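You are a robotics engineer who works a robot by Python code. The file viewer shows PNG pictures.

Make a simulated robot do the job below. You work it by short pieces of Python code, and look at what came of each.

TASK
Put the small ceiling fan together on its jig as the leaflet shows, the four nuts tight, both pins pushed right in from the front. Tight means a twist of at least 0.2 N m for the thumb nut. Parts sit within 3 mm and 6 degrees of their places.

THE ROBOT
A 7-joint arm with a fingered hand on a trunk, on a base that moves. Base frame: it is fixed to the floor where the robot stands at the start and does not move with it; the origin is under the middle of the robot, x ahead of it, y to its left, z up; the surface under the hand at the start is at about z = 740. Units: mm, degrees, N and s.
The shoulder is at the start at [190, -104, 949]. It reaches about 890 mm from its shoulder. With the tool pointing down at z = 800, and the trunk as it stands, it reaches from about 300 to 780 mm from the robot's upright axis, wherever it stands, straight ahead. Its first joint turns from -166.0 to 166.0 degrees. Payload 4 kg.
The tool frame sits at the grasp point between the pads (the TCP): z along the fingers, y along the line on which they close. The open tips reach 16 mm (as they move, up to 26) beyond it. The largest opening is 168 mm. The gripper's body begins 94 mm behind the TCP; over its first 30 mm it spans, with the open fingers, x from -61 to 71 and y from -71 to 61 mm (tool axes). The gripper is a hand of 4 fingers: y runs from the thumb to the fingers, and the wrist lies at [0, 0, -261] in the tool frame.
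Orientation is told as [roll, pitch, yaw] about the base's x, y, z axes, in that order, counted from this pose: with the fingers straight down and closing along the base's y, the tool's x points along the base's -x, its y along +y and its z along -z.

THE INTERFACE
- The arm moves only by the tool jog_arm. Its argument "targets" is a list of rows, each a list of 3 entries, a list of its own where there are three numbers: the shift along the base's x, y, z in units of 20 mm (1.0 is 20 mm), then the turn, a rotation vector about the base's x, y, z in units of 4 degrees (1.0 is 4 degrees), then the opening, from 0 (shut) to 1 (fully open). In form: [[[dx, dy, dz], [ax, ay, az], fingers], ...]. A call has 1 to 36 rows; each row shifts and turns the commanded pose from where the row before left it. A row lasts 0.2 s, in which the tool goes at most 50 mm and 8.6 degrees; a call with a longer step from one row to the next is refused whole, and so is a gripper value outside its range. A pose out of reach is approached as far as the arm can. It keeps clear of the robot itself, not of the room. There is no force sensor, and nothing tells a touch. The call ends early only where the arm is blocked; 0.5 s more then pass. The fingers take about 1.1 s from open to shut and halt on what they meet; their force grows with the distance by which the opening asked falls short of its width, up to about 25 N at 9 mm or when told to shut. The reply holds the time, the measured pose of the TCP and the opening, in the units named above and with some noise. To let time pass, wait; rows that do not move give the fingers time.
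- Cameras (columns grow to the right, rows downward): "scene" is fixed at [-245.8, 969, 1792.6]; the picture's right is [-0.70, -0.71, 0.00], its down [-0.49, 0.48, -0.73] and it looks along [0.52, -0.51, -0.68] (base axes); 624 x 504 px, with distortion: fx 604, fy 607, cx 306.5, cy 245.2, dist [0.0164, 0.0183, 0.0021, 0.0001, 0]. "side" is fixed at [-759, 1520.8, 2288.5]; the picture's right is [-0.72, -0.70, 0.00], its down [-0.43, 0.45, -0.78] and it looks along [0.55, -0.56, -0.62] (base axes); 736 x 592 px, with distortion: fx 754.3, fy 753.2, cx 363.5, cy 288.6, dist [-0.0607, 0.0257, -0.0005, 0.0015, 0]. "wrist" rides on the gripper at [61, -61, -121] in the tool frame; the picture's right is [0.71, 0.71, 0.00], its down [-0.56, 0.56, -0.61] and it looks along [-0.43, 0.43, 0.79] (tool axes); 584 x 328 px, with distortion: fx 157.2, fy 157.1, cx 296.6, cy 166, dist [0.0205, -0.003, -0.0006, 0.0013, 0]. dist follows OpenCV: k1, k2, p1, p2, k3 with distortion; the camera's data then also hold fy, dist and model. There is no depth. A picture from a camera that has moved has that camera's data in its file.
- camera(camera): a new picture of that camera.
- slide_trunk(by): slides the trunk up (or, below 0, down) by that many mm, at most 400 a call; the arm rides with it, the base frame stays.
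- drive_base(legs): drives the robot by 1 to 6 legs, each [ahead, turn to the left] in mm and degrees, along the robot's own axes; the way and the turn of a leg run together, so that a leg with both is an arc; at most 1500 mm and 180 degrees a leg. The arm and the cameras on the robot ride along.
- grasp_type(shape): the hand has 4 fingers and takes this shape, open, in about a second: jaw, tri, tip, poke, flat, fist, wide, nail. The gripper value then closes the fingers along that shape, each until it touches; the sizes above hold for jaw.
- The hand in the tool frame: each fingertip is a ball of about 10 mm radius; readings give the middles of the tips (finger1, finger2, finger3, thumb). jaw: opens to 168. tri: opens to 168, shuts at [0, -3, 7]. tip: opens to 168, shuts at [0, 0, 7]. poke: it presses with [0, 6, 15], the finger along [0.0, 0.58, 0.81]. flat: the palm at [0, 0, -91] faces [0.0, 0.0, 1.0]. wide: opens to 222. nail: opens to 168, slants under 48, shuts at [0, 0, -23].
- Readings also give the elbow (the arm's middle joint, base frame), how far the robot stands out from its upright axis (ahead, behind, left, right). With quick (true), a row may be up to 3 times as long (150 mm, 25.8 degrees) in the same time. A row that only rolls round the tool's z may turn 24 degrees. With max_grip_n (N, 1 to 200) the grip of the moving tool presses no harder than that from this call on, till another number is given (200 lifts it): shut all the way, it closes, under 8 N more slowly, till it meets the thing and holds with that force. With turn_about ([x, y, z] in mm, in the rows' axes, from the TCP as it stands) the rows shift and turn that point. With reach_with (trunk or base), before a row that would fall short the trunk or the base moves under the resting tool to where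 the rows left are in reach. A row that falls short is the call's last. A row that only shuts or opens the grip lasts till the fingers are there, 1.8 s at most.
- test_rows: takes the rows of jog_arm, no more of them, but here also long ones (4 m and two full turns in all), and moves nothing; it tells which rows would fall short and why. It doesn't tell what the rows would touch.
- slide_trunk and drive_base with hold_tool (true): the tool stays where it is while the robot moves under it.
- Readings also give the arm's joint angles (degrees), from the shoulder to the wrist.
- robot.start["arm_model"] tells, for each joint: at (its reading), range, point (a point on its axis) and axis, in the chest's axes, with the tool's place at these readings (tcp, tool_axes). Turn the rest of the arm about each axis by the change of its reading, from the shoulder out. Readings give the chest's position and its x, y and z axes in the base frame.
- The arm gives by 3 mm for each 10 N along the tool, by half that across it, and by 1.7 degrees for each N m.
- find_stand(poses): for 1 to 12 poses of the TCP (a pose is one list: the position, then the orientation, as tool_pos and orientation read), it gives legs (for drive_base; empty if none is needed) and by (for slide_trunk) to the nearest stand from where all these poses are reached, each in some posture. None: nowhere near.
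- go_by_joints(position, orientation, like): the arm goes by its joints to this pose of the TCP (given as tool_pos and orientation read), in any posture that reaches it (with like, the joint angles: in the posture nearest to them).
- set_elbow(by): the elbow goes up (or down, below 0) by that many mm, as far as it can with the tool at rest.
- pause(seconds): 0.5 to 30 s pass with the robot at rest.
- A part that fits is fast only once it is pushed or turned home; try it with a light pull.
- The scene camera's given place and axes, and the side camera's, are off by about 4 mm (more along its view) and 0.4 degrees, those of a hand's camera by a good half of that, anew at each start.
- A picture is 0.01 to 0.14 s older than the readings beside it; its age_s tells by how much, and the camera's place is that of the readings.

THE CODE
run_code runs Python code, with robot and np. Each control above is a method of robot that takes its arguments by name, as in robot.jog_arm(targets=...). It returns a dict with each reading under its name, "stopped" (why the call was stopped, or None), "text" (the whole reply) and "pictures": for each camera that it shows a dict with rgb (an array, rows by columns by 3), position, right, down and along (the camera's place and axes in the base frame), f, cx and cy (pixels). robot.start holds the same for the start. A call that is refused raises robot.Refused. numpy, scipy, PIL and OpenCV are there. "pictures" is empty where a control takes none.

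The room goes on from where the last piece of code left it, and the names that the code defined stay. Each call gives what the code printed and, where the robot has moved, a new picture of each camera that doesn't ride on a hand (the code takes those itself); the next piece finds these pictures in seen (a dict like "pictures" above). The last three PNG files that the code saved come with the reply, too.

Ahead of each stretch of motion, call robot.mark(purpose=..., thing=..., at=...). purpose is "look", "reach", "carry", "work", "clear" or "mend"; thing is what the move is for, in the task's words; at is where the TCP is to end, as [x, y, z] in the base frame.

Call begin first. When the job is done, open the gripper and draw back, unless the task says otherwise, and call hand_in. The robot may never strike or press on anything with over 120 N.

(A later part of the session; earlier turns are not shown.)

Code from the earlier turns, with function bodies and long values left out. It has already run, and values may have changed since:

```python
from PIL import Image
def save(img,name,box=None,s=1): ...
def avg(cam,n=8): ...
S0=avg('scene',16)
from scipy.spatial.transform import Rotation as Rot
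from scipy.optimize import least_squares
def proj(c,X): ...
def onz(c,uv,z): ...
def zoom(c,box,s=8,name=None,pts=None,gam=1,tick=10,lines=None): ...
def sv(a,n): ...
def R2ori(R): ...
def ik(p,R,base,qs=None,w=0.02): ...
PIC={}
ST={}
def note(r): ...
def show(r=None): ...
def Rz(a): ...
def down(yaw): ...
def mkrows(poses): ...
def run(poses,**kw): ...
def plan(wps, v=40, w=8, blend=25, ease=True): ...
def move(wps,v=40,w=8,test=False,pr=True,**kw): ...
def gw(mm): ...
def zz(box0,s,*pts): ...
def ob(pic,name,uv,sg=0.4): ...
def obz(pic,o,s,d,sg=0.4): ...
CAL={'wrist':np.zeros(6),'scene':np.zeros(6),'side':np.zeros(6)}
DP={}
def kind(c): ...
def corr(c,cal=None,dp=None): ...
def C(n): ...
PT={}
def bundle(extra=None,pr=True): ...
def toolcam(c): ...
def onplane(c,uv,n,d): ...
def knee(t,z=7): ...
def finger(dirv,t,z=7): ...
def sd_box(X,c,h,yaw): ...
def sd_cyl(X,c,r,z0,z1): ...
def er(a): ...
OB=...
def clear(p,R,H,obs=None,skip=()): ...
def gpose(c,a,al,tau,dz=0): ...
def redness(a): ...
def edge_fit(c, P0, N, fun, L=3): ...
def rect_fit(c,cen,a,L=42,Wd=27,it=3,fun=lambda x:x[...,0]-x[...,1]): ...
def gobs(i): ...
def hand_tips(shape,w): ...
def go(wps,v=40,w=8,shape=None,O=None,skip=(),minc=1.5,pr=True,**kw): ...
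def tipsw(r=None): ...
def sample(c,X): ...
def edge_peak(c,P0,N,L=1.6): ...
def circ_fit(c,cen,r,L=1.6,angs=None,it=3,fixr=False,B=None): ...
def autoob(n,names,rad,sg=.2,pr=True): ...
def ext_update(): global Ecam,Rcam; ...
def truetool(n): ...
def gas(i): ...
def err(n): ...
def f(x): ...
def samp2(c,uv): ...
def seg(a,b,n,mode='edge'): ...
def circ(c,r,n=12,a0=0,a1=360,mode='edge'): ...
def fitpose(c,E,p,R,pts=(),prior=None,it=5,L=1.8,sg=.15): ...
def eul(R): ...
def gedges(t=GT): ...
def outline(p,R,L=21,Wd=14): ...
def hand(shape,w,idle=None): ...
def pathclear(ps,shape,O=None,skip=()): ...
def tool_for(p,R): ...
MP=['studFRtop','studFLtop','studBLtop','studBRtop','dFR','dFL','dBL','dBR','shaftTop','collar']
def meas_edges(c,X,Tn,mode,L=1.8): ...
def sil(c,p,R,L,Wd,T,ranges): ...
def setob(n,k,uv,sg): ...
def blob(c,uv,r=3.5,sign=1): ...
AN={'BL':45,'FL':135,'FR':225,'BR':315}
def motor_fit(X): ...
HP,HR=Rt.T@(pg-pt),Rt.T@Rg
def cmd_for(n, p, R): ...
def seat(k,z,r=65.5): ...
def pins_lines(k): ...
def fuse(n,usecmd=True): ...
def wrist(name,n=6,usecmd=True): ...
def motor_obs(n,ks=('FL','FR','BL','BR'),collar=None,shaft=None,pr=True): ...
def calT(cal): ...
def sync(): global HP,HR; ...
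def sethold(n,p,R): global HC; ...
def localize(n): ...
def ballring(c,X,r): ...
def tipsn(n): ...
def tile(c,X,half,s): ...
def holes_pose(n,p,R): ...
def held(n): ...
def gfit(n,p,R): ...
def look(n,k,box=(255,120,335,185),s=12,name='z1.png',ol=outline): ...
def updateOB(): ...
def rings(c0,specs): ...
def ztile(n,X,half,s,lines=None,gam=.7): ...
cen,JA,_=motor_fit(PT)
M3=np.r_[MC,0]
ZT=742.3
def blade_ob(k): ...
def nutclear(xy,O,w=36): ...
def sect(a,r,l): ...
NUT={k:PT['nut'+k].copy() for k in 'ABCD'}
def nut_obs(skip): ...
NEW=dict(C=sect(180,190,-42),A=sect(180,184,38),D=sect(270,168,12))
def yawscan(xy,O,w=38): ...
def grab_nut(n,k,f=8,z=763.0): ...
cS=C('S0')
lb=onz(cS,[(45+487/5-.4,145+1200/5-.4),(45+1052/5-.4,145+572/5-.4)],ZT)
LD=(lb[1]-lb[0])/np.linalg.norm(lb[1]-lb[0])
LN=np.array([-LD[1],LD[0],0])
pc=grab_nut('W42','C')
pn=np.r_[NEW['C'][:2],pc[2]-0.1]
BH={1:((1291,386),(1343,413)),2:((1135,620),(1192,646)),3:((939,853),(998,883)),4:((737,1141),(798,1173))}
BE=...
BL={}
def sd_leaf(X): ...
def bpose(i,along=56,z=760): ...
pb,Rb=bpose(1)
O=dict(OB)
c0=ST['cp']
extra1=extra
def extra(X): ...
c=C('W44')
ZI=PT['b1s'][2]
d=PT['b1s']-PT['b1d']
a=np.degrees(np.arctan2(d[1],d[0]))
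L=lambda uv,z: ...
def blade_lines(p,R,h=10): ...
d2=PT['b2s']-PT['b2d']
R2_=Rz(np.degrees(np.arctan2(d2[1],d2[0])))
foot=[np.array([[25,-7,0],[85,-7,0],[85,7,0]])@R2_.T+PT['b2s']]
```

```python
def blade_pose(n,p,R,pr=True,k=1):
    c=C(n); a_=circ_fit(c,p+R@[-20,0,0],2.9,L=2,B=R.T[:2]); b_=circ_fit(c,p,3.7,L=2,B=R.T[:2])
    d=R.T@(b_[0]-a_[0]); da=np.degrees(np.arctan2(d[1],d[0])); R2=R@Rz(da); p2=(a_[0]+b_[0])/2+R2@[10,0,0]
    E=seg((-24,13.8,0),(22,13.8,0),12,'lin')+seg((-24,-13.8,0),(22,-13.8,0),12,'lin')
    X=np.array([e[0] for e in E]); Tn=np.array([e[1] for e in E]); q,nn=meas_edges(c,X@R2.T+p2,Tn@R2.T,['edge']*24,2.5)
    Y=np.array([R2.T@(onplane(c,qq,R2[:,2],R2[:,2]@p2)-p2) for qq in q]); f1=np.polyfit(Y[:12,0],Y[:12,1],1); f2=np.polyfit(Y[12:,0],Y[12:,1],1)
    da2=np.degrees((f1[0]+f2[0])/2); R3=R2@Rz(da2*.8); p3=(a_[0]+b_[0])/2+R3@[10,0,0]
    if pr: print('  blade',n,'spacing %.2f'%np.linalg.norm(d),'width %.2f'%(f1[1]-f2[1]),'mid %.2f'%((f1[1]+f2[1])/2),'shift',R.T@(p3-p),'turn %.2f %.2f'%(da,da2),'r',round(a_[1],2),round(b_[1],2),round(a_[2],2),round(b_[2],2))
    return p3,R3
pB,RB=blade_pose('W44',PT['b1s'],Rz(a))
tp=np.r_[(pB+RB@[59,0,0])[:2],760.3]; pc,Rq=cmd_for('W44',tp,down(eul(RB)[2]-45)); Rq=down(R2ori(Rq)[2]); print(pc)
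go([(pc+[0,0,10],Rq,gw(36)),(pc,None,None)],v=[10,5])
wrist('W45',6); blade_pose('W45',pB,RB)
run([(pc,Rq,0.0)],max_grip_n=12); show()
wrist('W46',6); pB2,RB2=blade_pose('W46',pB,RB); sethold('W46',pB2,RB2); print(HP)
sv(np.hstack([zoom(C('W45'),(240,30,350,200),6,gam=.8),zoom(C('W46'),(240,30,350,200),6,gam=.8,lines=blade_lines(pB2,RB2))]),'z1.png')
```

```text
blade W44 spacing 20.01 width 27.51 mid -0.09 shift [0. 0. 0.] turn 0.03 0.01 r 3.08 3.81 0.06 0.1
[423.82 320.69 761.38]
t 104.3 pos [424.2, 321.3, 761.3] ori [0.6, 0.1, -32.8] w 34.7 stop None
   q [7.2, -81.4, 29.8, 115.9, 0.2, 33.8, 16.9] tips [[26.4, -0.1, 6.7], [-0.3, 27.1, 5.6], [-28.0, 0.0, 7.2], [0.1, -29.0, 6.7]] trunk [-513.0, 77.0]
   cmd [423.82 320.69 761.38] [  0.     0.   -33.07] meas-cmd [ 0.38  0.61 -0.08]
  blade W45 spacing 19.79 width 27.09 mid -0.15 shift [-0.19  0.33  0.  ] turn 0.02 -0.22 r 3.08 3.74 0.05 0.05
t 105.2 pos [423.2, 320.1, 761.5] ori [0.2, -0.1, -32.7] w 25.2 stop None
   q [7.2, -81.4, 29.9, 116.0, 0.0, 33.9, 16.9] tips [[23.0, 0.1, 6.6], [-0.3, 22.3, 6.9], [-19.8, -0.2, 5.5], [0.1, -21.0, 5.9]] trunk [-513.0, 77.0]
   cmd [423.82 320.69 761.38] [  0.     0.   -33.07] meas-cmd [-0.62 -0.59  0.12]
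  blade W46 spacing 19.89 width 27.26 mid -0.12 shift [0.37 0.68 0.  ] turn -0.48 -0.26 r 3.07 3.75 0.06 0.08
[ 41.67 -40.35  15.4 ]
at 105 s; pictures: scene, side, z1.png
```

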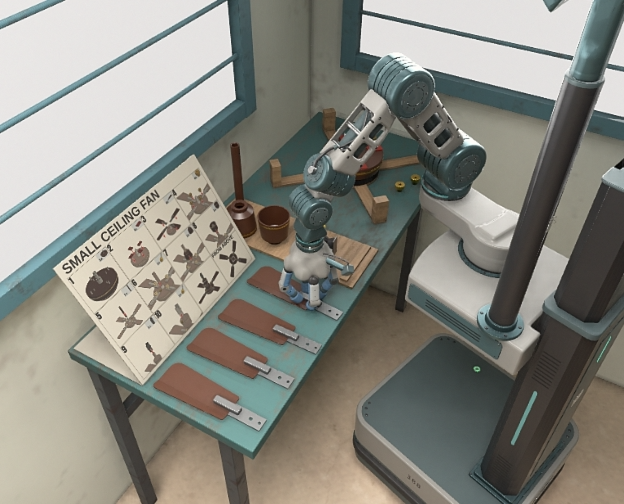

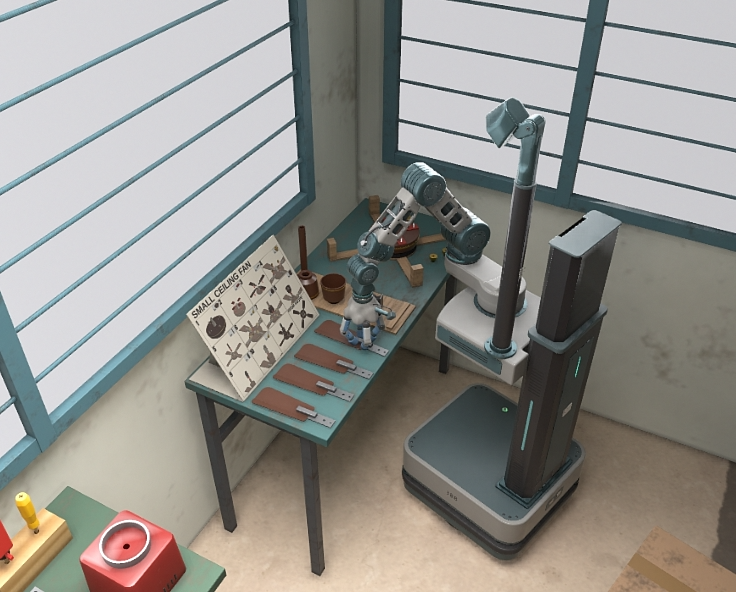

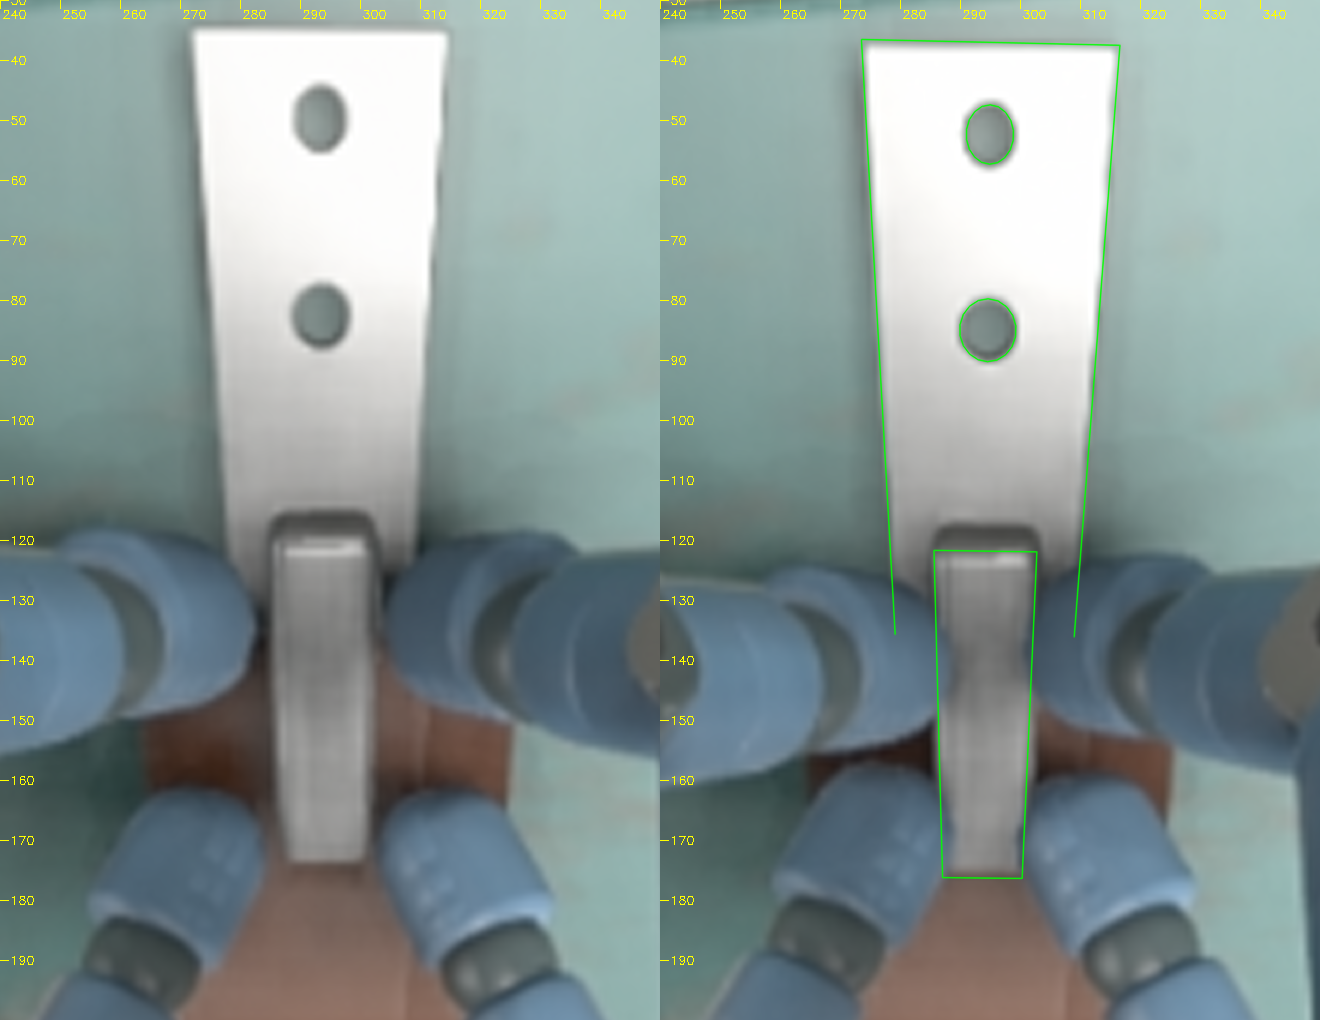

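```python
def bseat(k,z): return M3+72*er(JA+AN[k])+[0,0,z],Rz(JA+AN[k])
robot.mark(purpose='carry',thing='blade',at=(M3+131*er(JA+45)+[0,0,831]).round(1).tolist())
go([(pc+[0,0,20],None,None)],v=8); ST['held']=25
wrist('W47',6); p,R=blade_pose('W47',*held('W47'))
def bfit(n,p,R,pr=True):
    E=seg((-24,13.75,0),(22,13.75,0),12)+seg((-24,-13.75,0),(22,-13.75,0),12)+seg((-27.63,-11,0),(-27.63,11,0),8)+circ((0,0,0),3.8,14)+circ((-20,0,0),3.08,12)+seg((84.55,-4,10),(84.55,4,10),4)+seg((211.8,-20,0),(211.8,10,0),6)
    p2,R2,res,sd=fitpose(C(n),E,p,R,L=2.2)
    if pr: print('  free fit',n,R.T@(p2-p),eul(R.T@R2),'world',eul(R2),res.std().round(2),sd)
    return p2,R2
bfit('W44',pB,RB); bfit('W46',pB2,RB2); bfit('W47',p,R)
sv(np.hstack([zoom(C('W46'),(240,30,350,240),5,gam=.8),zoom(C('W47'),(240,30,350,240),5,gam=.8,lines=blade_lines(p,R))]),'z1.png')
```

```text
t 106.2 pos [423.8, 318.2, 780.9] ori [0.2, -0.1, -32.8] w 24.1 stop None
   q [7.1, -81.3, 26.8, 116.0, 0.1, 37.0, 16.9] tips [[18.0, 0.4, 5.1], [-0.1, 17.9, 4.7], [-16.2, 0.3, 3.8], [0.5, -15.9, 3.9]] trunk [-513.0, 77.0]
   cmd [423.82 320.69 781.38] [  0.     0.   -33.07] meas-cmd [-0.02 -2.49 -0.48]
  blade W47 spacing 18.98 width 26.10 mid -0.19 shift [-0.87 -0.76 -0.  ] turn 0.97 -0.07 r 2.83 3.43 0.04 0.06
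  free fit W44 [ 0.1  -0.07 -0.54] [-0.09 -0.18 -0.11] world [-0.09 -0.18 12.04] 0.12 [0.03 0.03 0.19 0.69 0.15 0.11]
  free fit W46 [ 0.08 -0.05 -1.11] [-0.67 -0.15  0.04] world [-0.67 -0.15 11.5 ] 0.15 [0.03 0.03 0.19 0.59 0.11 0.11]
  free fit W47 [ 0.79 -0.23 -7.09] [-0.11 -1.17 -0.06] world [-0.12 -1.16 12.3 ] 0.48 [0.03 0.03 0.25 1.09 0.23 0.1 ]
at 106 s; pictures: scene, side, z1.png
```

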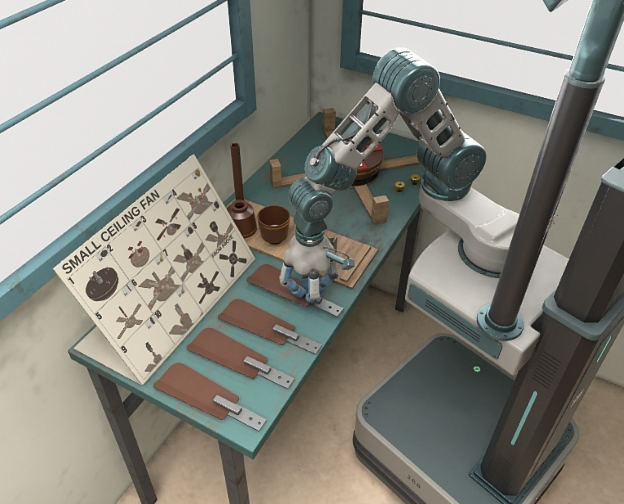

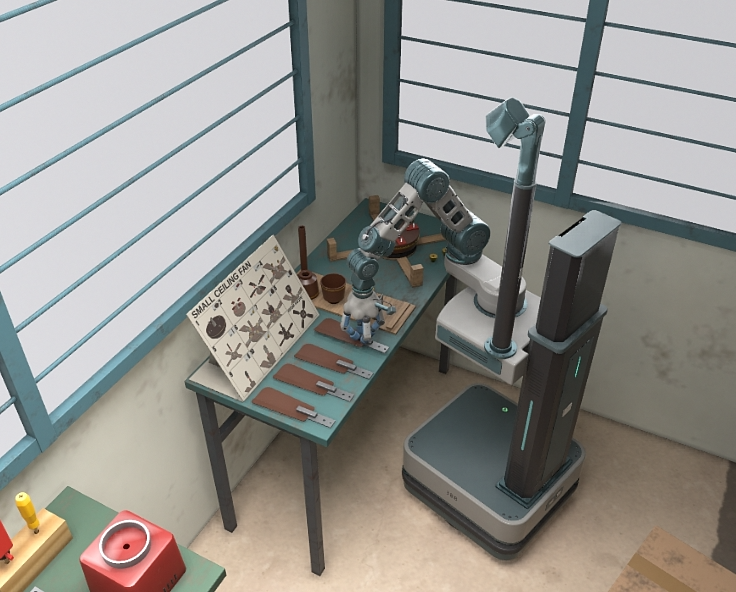

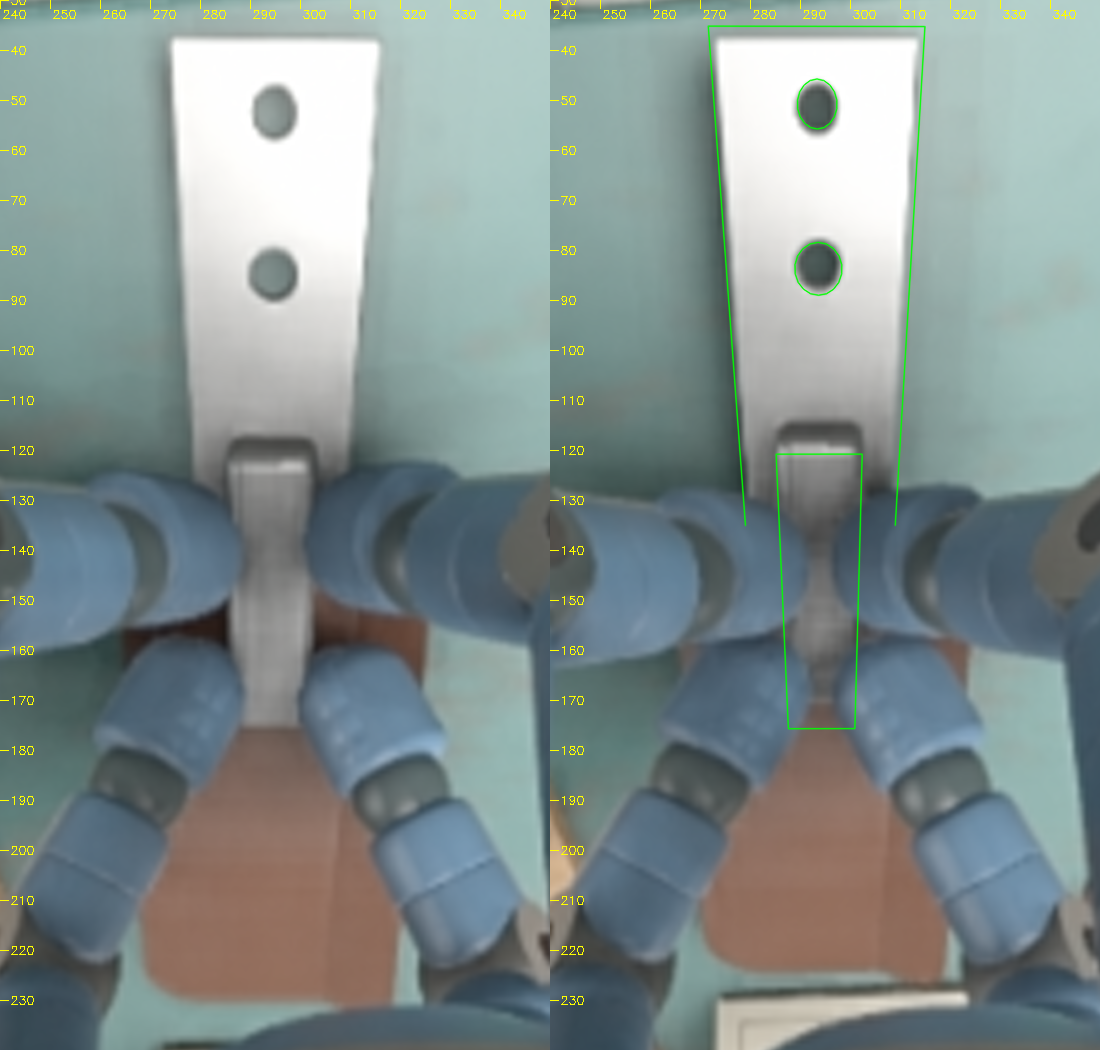

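```python
p,R=bfit('W47',*bfit('W47',p+[.8,0,-7],R)); sethold('W47',p,R); print(HP)
go([(pc+[-4,0,55],None,None)],v=15)
wrist('W48',6); p,R=bfit('W48',*held('W48'))
sv(np.hstack([zoom(C('W47'),(240,30,350,240),5,gam=.8),zoom(C('W48'),(240,30,350,240),5,gam=.8,lines=blade_lines(p,R))]),'z1.png')
```

```text
free fit W47 [ 0.01 -0.06 -0.09] [-0.11 -1.17 -0.06] world [-0.12 -1.16 12.3 ] 0.48 [0.03 0.03 0.25 1.09 0.23 0.1 ]
  free fit W47 [ 0.  0. -0.] [-0.  0.  0.] world [-0.12 -1.16 12.3 ] 0.48 [0.03 0.03 0.25 1.09 0.23 0.1 ]
[ 41.05 -41.12  22.49]
t 107.3 pos [418.7, 320.4, 815.2] ori [0.2, -0.1, -32.7] w 24.1 stop None
   q [6.6, -81.5, 21.4, 115.6, 0.1, 42.9, 17.6] tips [[18.0, 0.4, 5.1], [-0.1, 17.9, 4.7], [-16.2, 0.3, 3.8], [0.5, -15.9, 3.9]] trunk [-513.0, 77.0]
   cmd [419.82 320.69 816.38] [  0.     0.   -33.07] meas-cmd [-1.12 -0.29 -1.18]
  free fit W48 [-0.02  0.05 -0.04] [-1.67  2.22 -0.11] world [-1.79  1.05 12.17] 0.41 [0.03 0.03 0.19 1.01 0.24 0.11]
at 107 s; pictures: scene, side, z1.png
```

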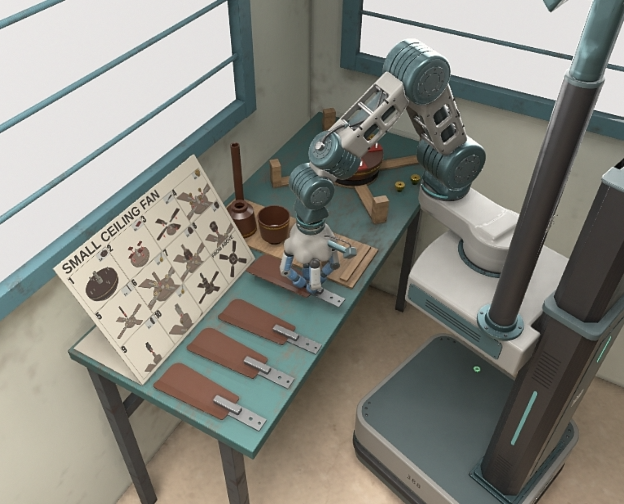

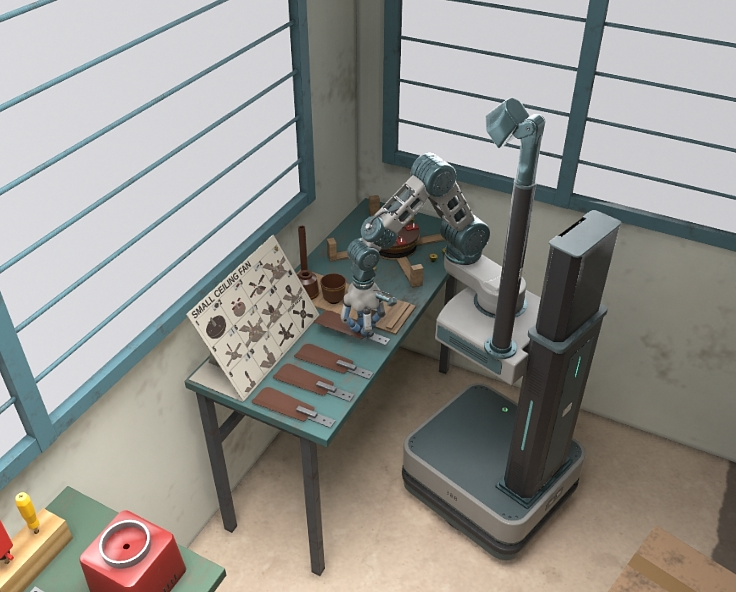

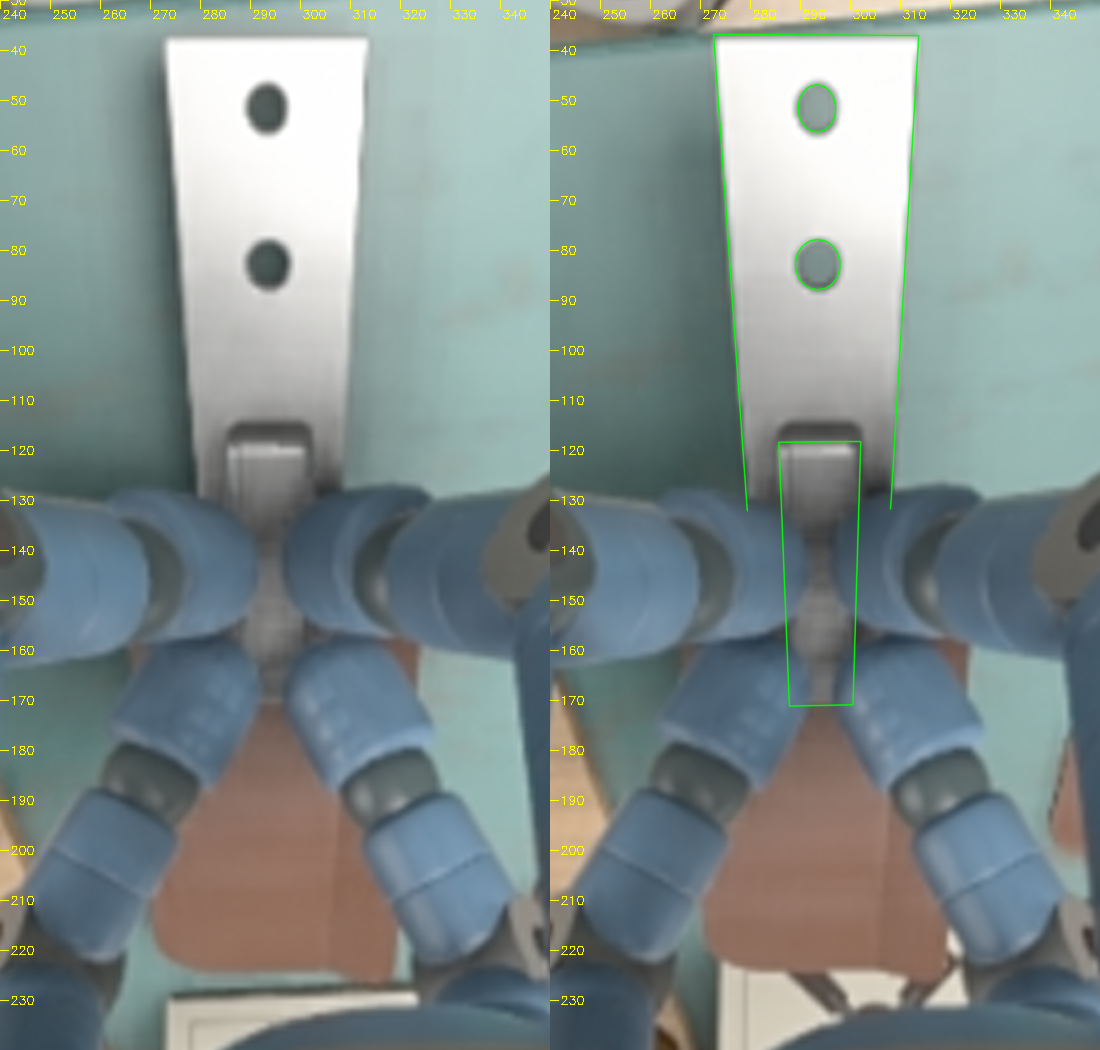

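```python
def bfit(n,p,R,pr=True,tipv=None):
    E=seg((-24,13.75,0),(22,13.75,0),12)+seg((-24,-13.75,0),(22,-13.75,0),12)+seg((-27.63,-11,0),(-27.63,11,0),8)+circ((0,0,0),3.8,14)+circ((-20,0,0),3.08,12)
    c=C(n)
    if tipv is None: E+=seg((211.8,-20,0),(211.8,10,0),8); pts=()
    else: pts=[(c,(211.8,-1,0),(294,tipv),np.array([2,.1]))]
    R_in=R.copy()
    p2,R2,res,sd=fitpose(c,E,p,R,L=2.0,pts=pts,prior=lambda pp,RR:np.array([eul(RR)[0]/.5]))
    if pr: print('  fit',n,R.T@(p2-p),eul(R.T@R2),'world',eul(R2),res.std().round(2),sd)
    return p2,R2
p,R=bfit('W48',p,R,tipv=224.7); p,R=bfit('W48',p,R); sethold('W48',p,R); print(HP)
BPTS=np.array([[x,y*np.clip(28+(x-42)*11/170,28,39)*(1 if x>42 else .5),-1,2.5] for x in list(range(-27,212,14))+[211] for y in(-1,-.5,0,.5,1)])
_hand=hand
def hand(shape,w,idle=None):
    H=_hand(shape,w)
    if ST.get('obj') is not None: o=ST['obj']; H=np.vstack([H,np.c_[o[:,:3]@HR.T+HP,o[:,3]]])
    return H
ST['obj']=BPTS
pp,Rp=tool_for(*bseat('BL',838)); print(pp,R2ori(Rp)); 
O=dict(OB); O.update(nut_obs('')); c0=ST['cp']
y0=R2ori(ST['cR'])[2]
wp=[(c0+[-3,-3,75],None,None),([545,110,905],8,None),([690,-10,905],25,None),(pp+[-3,0,42],Rp,None),(pp,None,None)]
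go(wp,v=[22,30,30,25,14],w=6,shape='jaw',O=O)
wrist('W49',8)
zoom(C('W49'),(170,0,420,240),5,'z1.png',gam=.8,lines=blade_lines(*held('W49'))+pins_lines('BL'),pts=[PT[x] for x in MP])
```

```text
fit W48 [-0.01 -0.03  0.17] [ 1.21 -0.08 -0.03] world [-0.58  0.97 12.14] 0.17 [0.03 0.03 0.22 0.87 0.2  0.1 ]
  fit W48 [-0.  0.  0.] [-0.06  0.11 -0.  ] world [-0.64  1.08 12.14] 0.23 [0.03 0.03 0.22 0.7  0.16 0.1 ]
[ 41.08 -41.12  22.36]
[760.76  -7.7  861.62] [ 1.4  -0.37 16.73]
clearance (np.float64(5.5), 'stud0', 71)
t 112.7 pos [761.5, -9.5, 860.5] ori [1.4, -0.3, 16.7] w 0.0 stop None
   q [33.3, -42.1, 38.8, 76.5, -3.4, 64.5, -94.9] tips [[9.7, -0.4, 8.1], [0.2, 10.0, 7.1], [-10.3, -0.2, 8.3], [-0.1, -9.2, 8.2]] trunk [-513.0, 77.0]
   cmd [760.76  -7.7  861.62] [ 1.4  -0.37 16.73] meas-cmd [ 0.74 -1.8  -1.12]
at 113 s; pictures: scene, side, z1.png
```

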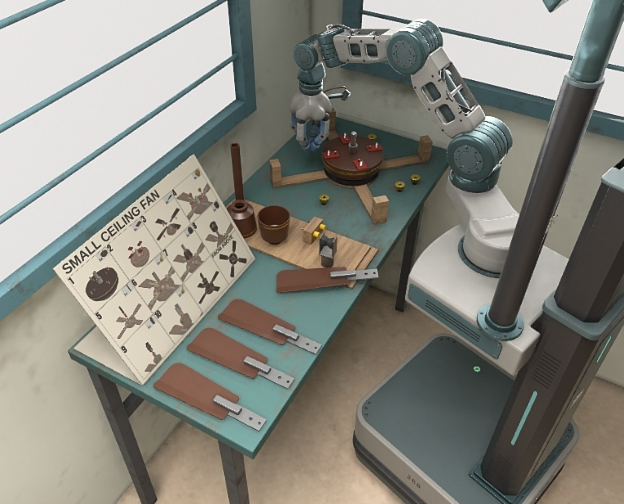

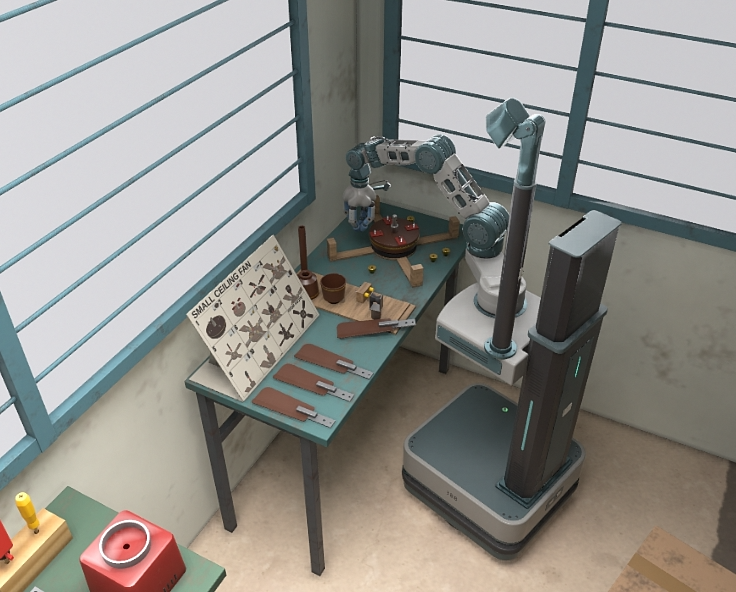

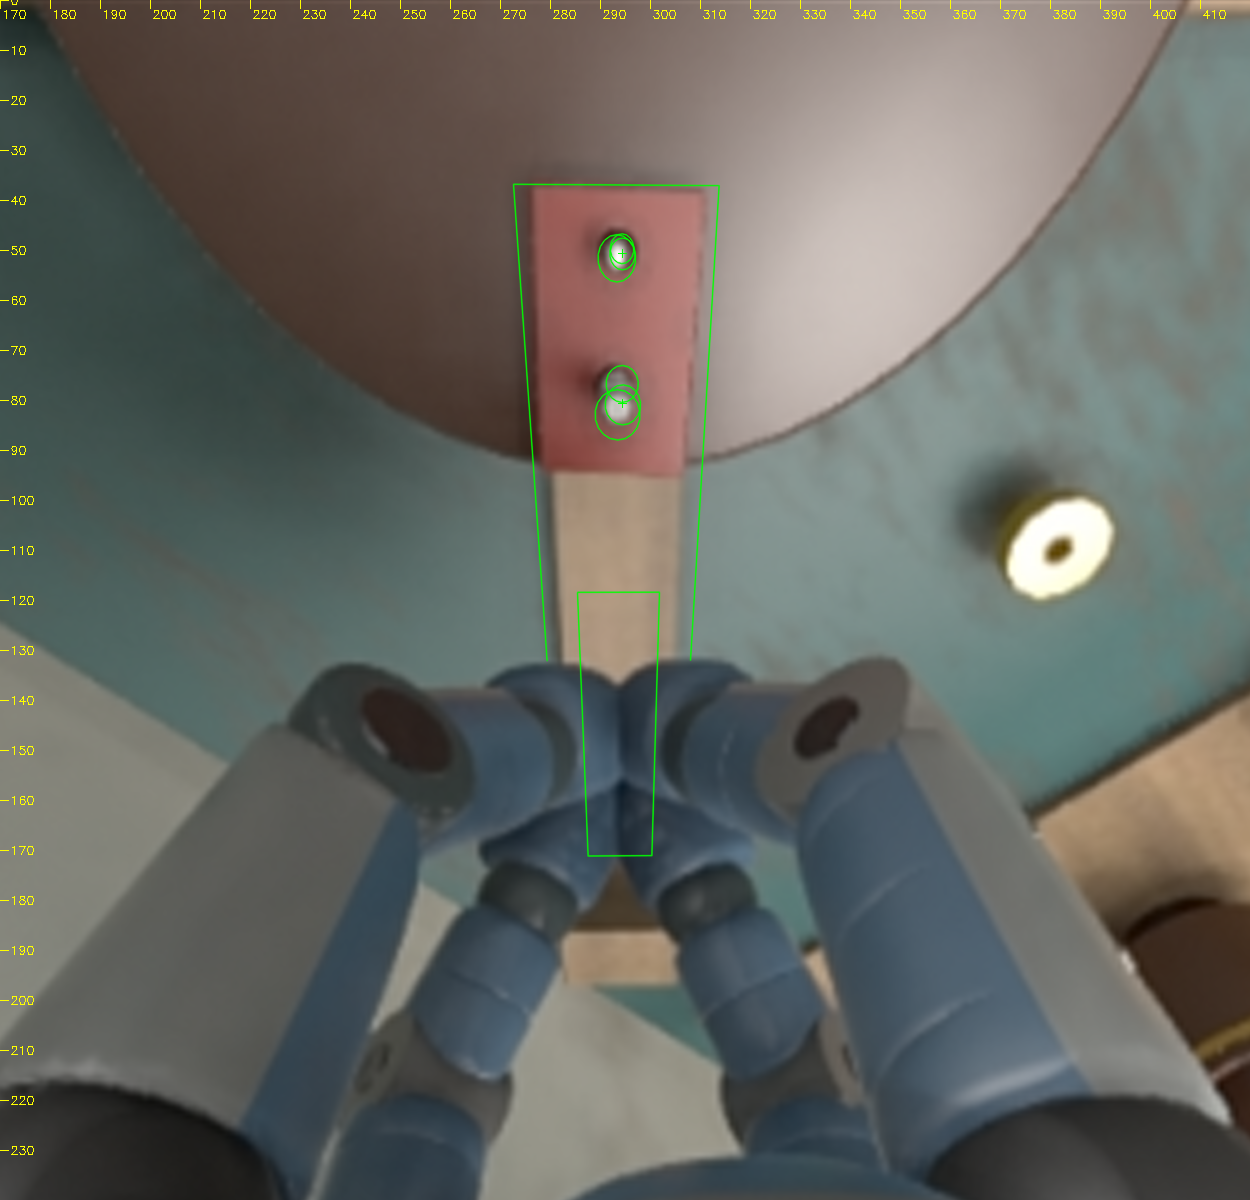

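```python
ST['obj']=None; ST['held']=None
S10=avg('scene',12); D10=avg('side',12); PIC['S10']=S10; PIC['D10']=D10
zoom(C('S10'),(265,205,395,305),11,'z1.png',gam=.8)
zoom(C('D10'),(325,275,425,350),14,'z2.png',gam=.8)
d=np.abs(S10['f32']-S0['f32']).sum(2); save(np.clip(np.dstack([d]*3)*2,0,255).astype(np.uint8),'z3.png',(215,130,395,310),5)
```

```text
at 113 s; pictures: z1.png, z2.png, z3.png
```

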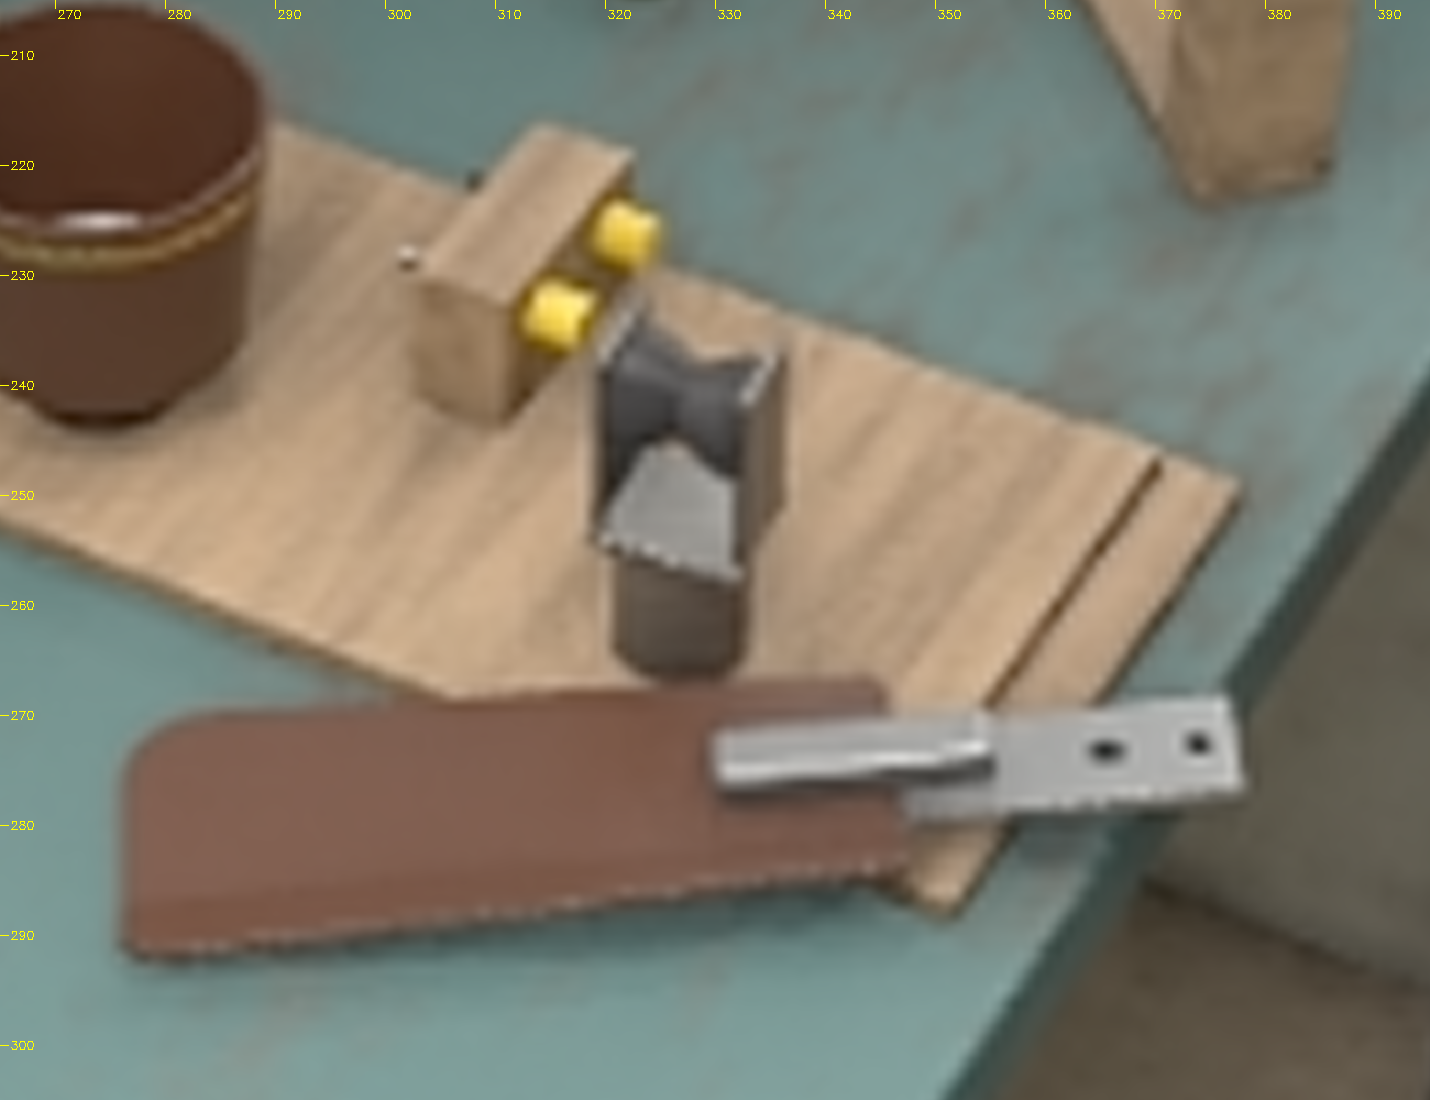

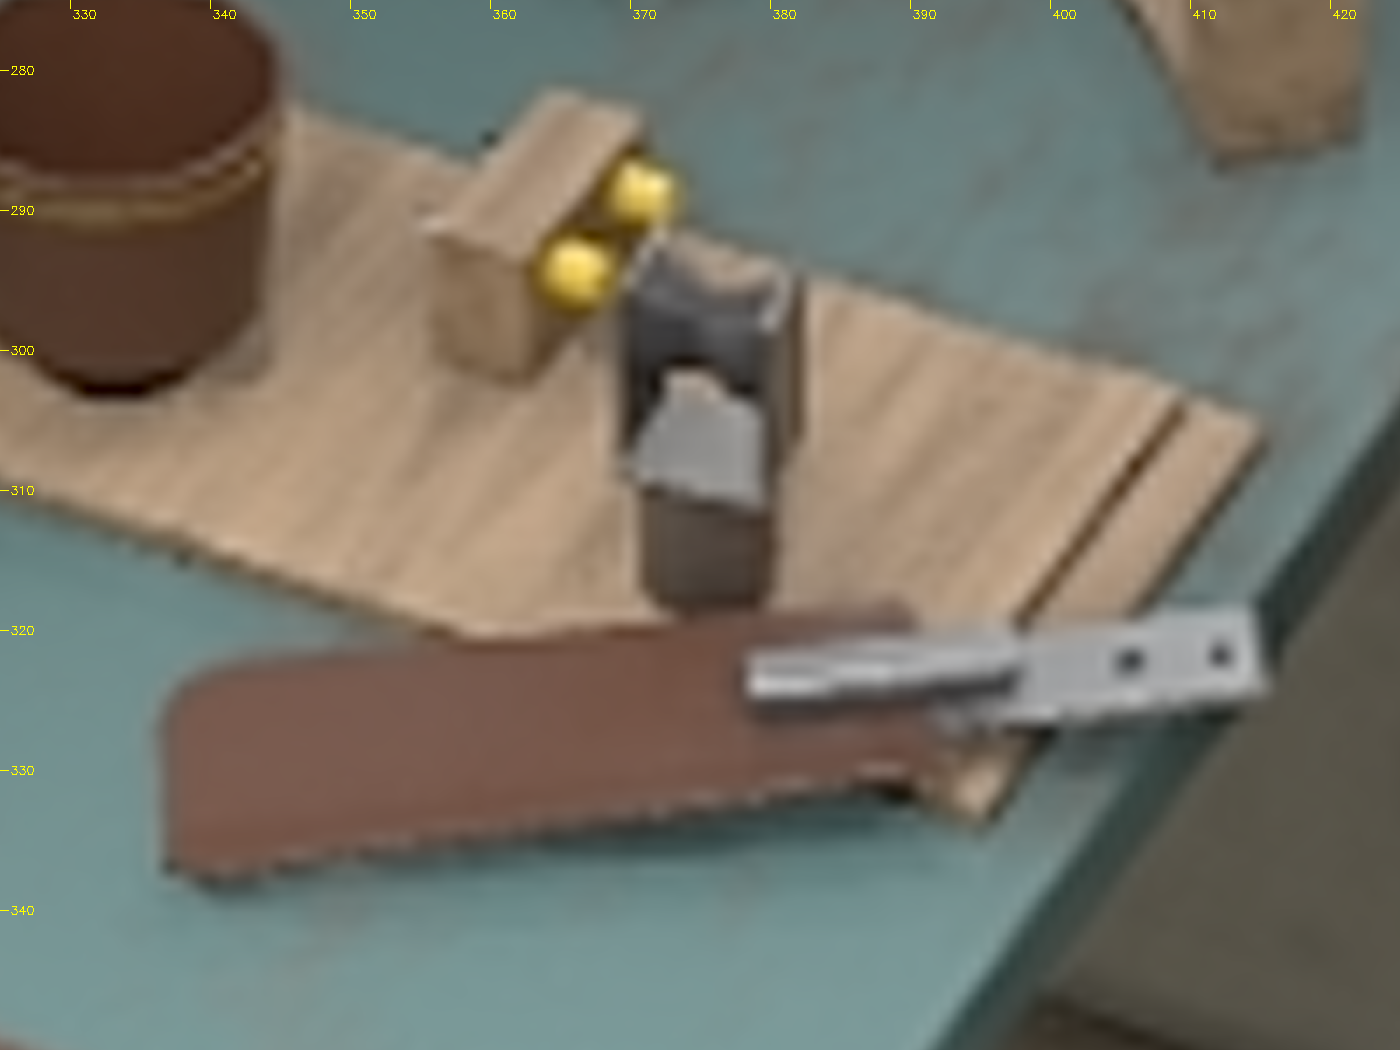

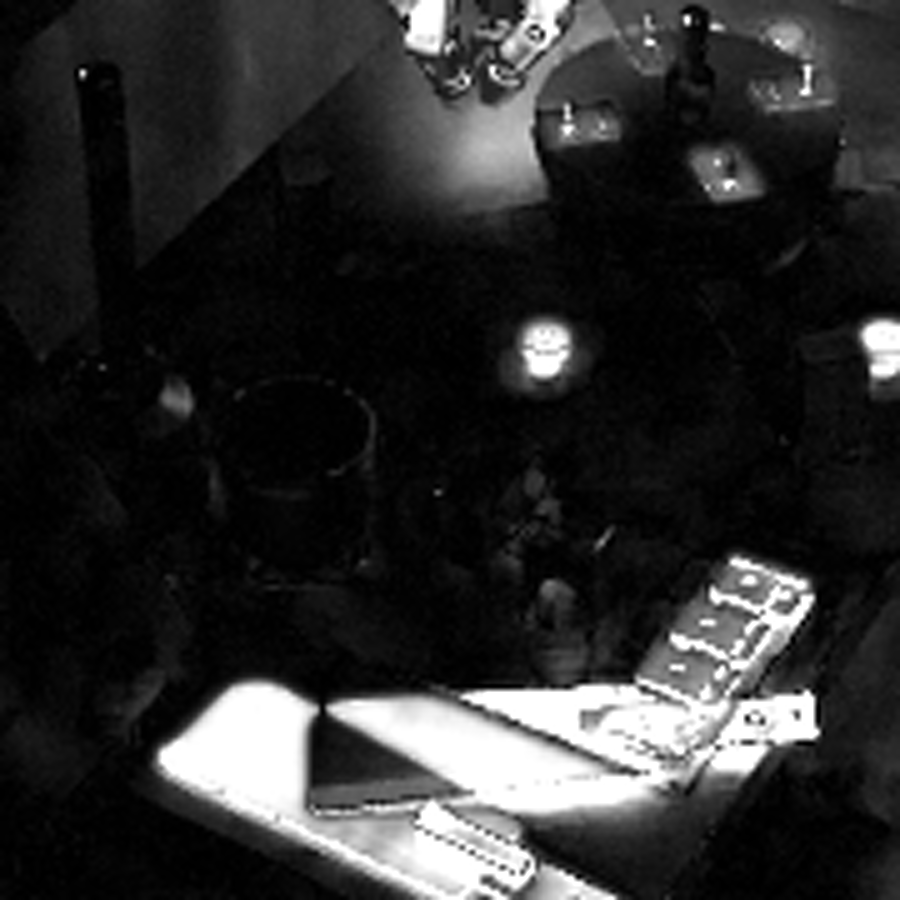

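```python
cs,cd=C('S10'),C('D10')
# blade outline points learnt from the second blade in the first picture
d2=PT['b2s']-PT['b2d']; R2_=Rz(np.degrees(np.arctan2(d2[1],d2[0])))
LP=np.array([[0,0,0],[-20,0,0],[-27.6,-13.75,0],[-27.6,13.75,0],[84.5,-7,10],[84.5,7,10],[211.8,-10,0],[211.8,10,0]])
us=np.array(zz((265,205),11,(1106,750),(1198,743),(1228,696),(1245,790),(714,733),(720,780),(121,820),(121,870)))
ud=np.array(zz((325,275),14,(1130,660),(1220,655),(1252,605),(1268,691),(748,652),(750,694),(162,765),(162,810)))
sg=np.array([[.2,.2]]*2+[[.4,.4]]*4+[[.3,3]]*2)
def f(x):
    R=Rot.from_euler('xyz',x[3:],degrees=True).as_matrix(); X=LP@R.T+x[:3]
    low=min((np.array([[205,-36,-3],[210,18,-3]])@R.T+x[:3])[:,2])
    # rail top under the blade's centre line
    return np.r_[((proj(cs,X)-us)/sg).ravel(),((proj(cd,X)-ud)/sg/1.5).ravel(),(low-ZT)/.5,((R@[42,0,-3]+x[:3])[2]-759.3)/1.]
s=least_squares(f,[390,180,767,0,6,52]); print(s.x,s.fun.round(1))
pF,RF=s.x[:3],Rot.from_euler('xyz',s.x[3:],degrees=True).as_matrix()
def bgrip(p,R,h=15.2,along=54.8): Rt=R@down(-90); return p+R@[along,0,h],Rt
pg_,Rg_=bgrip(pF,RF); print(pg_,R2ori(Rg_))
O=dict(OB); O.update(nut_obs(''))
for w in (70,60): print(clear(pg_,Rg_,hand('jaw',w),O,skip=('table','tray'))[:3])
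zoom(cs,(265,235,395,305),11,'z1.png',gam=.8,lines=blade_lines(pF,RF),pts=LP@RF.T+pF)
```

```text
[375.1  178.08 766.81  -6.13   5.27  47.72] [-1.   0.6 -0.8  0.2 -0.9 -1.3 -1.4  0.2 -1.1 -0.6 -1.5  0.4  2.9 -0.7  3.1  0.  -0.1  0.9 -0.  -0.3 -0.6 -0.1 -0.7  0.5 -0.8  0.1 -0.4  0.7  1.3
 -0.4  1.9 -0.1  0.7  0.7]
[411.55 220.57 776.82] [ -5.3   -6.11 -41.72]
[(np.float64(-6.0), 'shackle'), (np.float64(73.5), 'block'), (np.float64(130.6), 'cupU')]
[(np.float64(-6.6), 'shackle'), (np.float64(75.5), 'block'), (np.float64(131.7), 'cupU')]
at 113 s; pictures: z1.png
```

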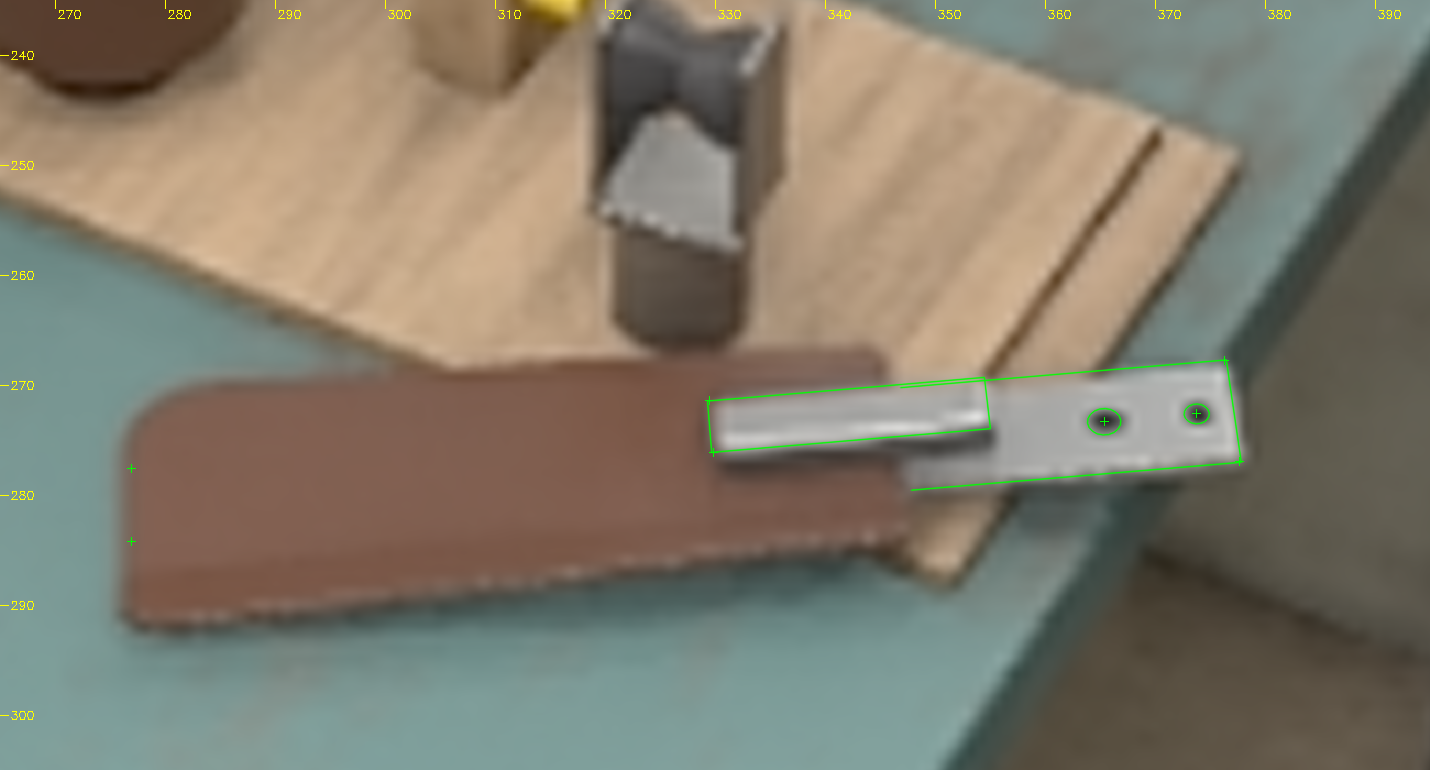

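```python
import inspect
c=C('S10')
u=proj(c,pF+RF@[80,0,0]); print(u, proj(C('D10'),pF+RF@[80,0,0]))
b=(int(u[0])-55,int(u[1])-55,int(u[0])+55,int(u[1])+45)
a1=zoom(c,b,8,gam=.8); a2=zoom(c,b,8,lines=blade_lines(pF,RF),gam=.8)
Image.fromarray(np.hstack([a1,a2])).save('a.png')
Image.fromarray(C('S10')['rgb']).resize((1248,1008),Image.BICUBIC).save('b.png')
print(pF,eul(RF))
```

```text
[331.8  276.15] [379.82 325.32]
[375.1  178.08 766.81] [-6.13  5.27 47.72]
at 113 s; pictures: a.png, b.png
```

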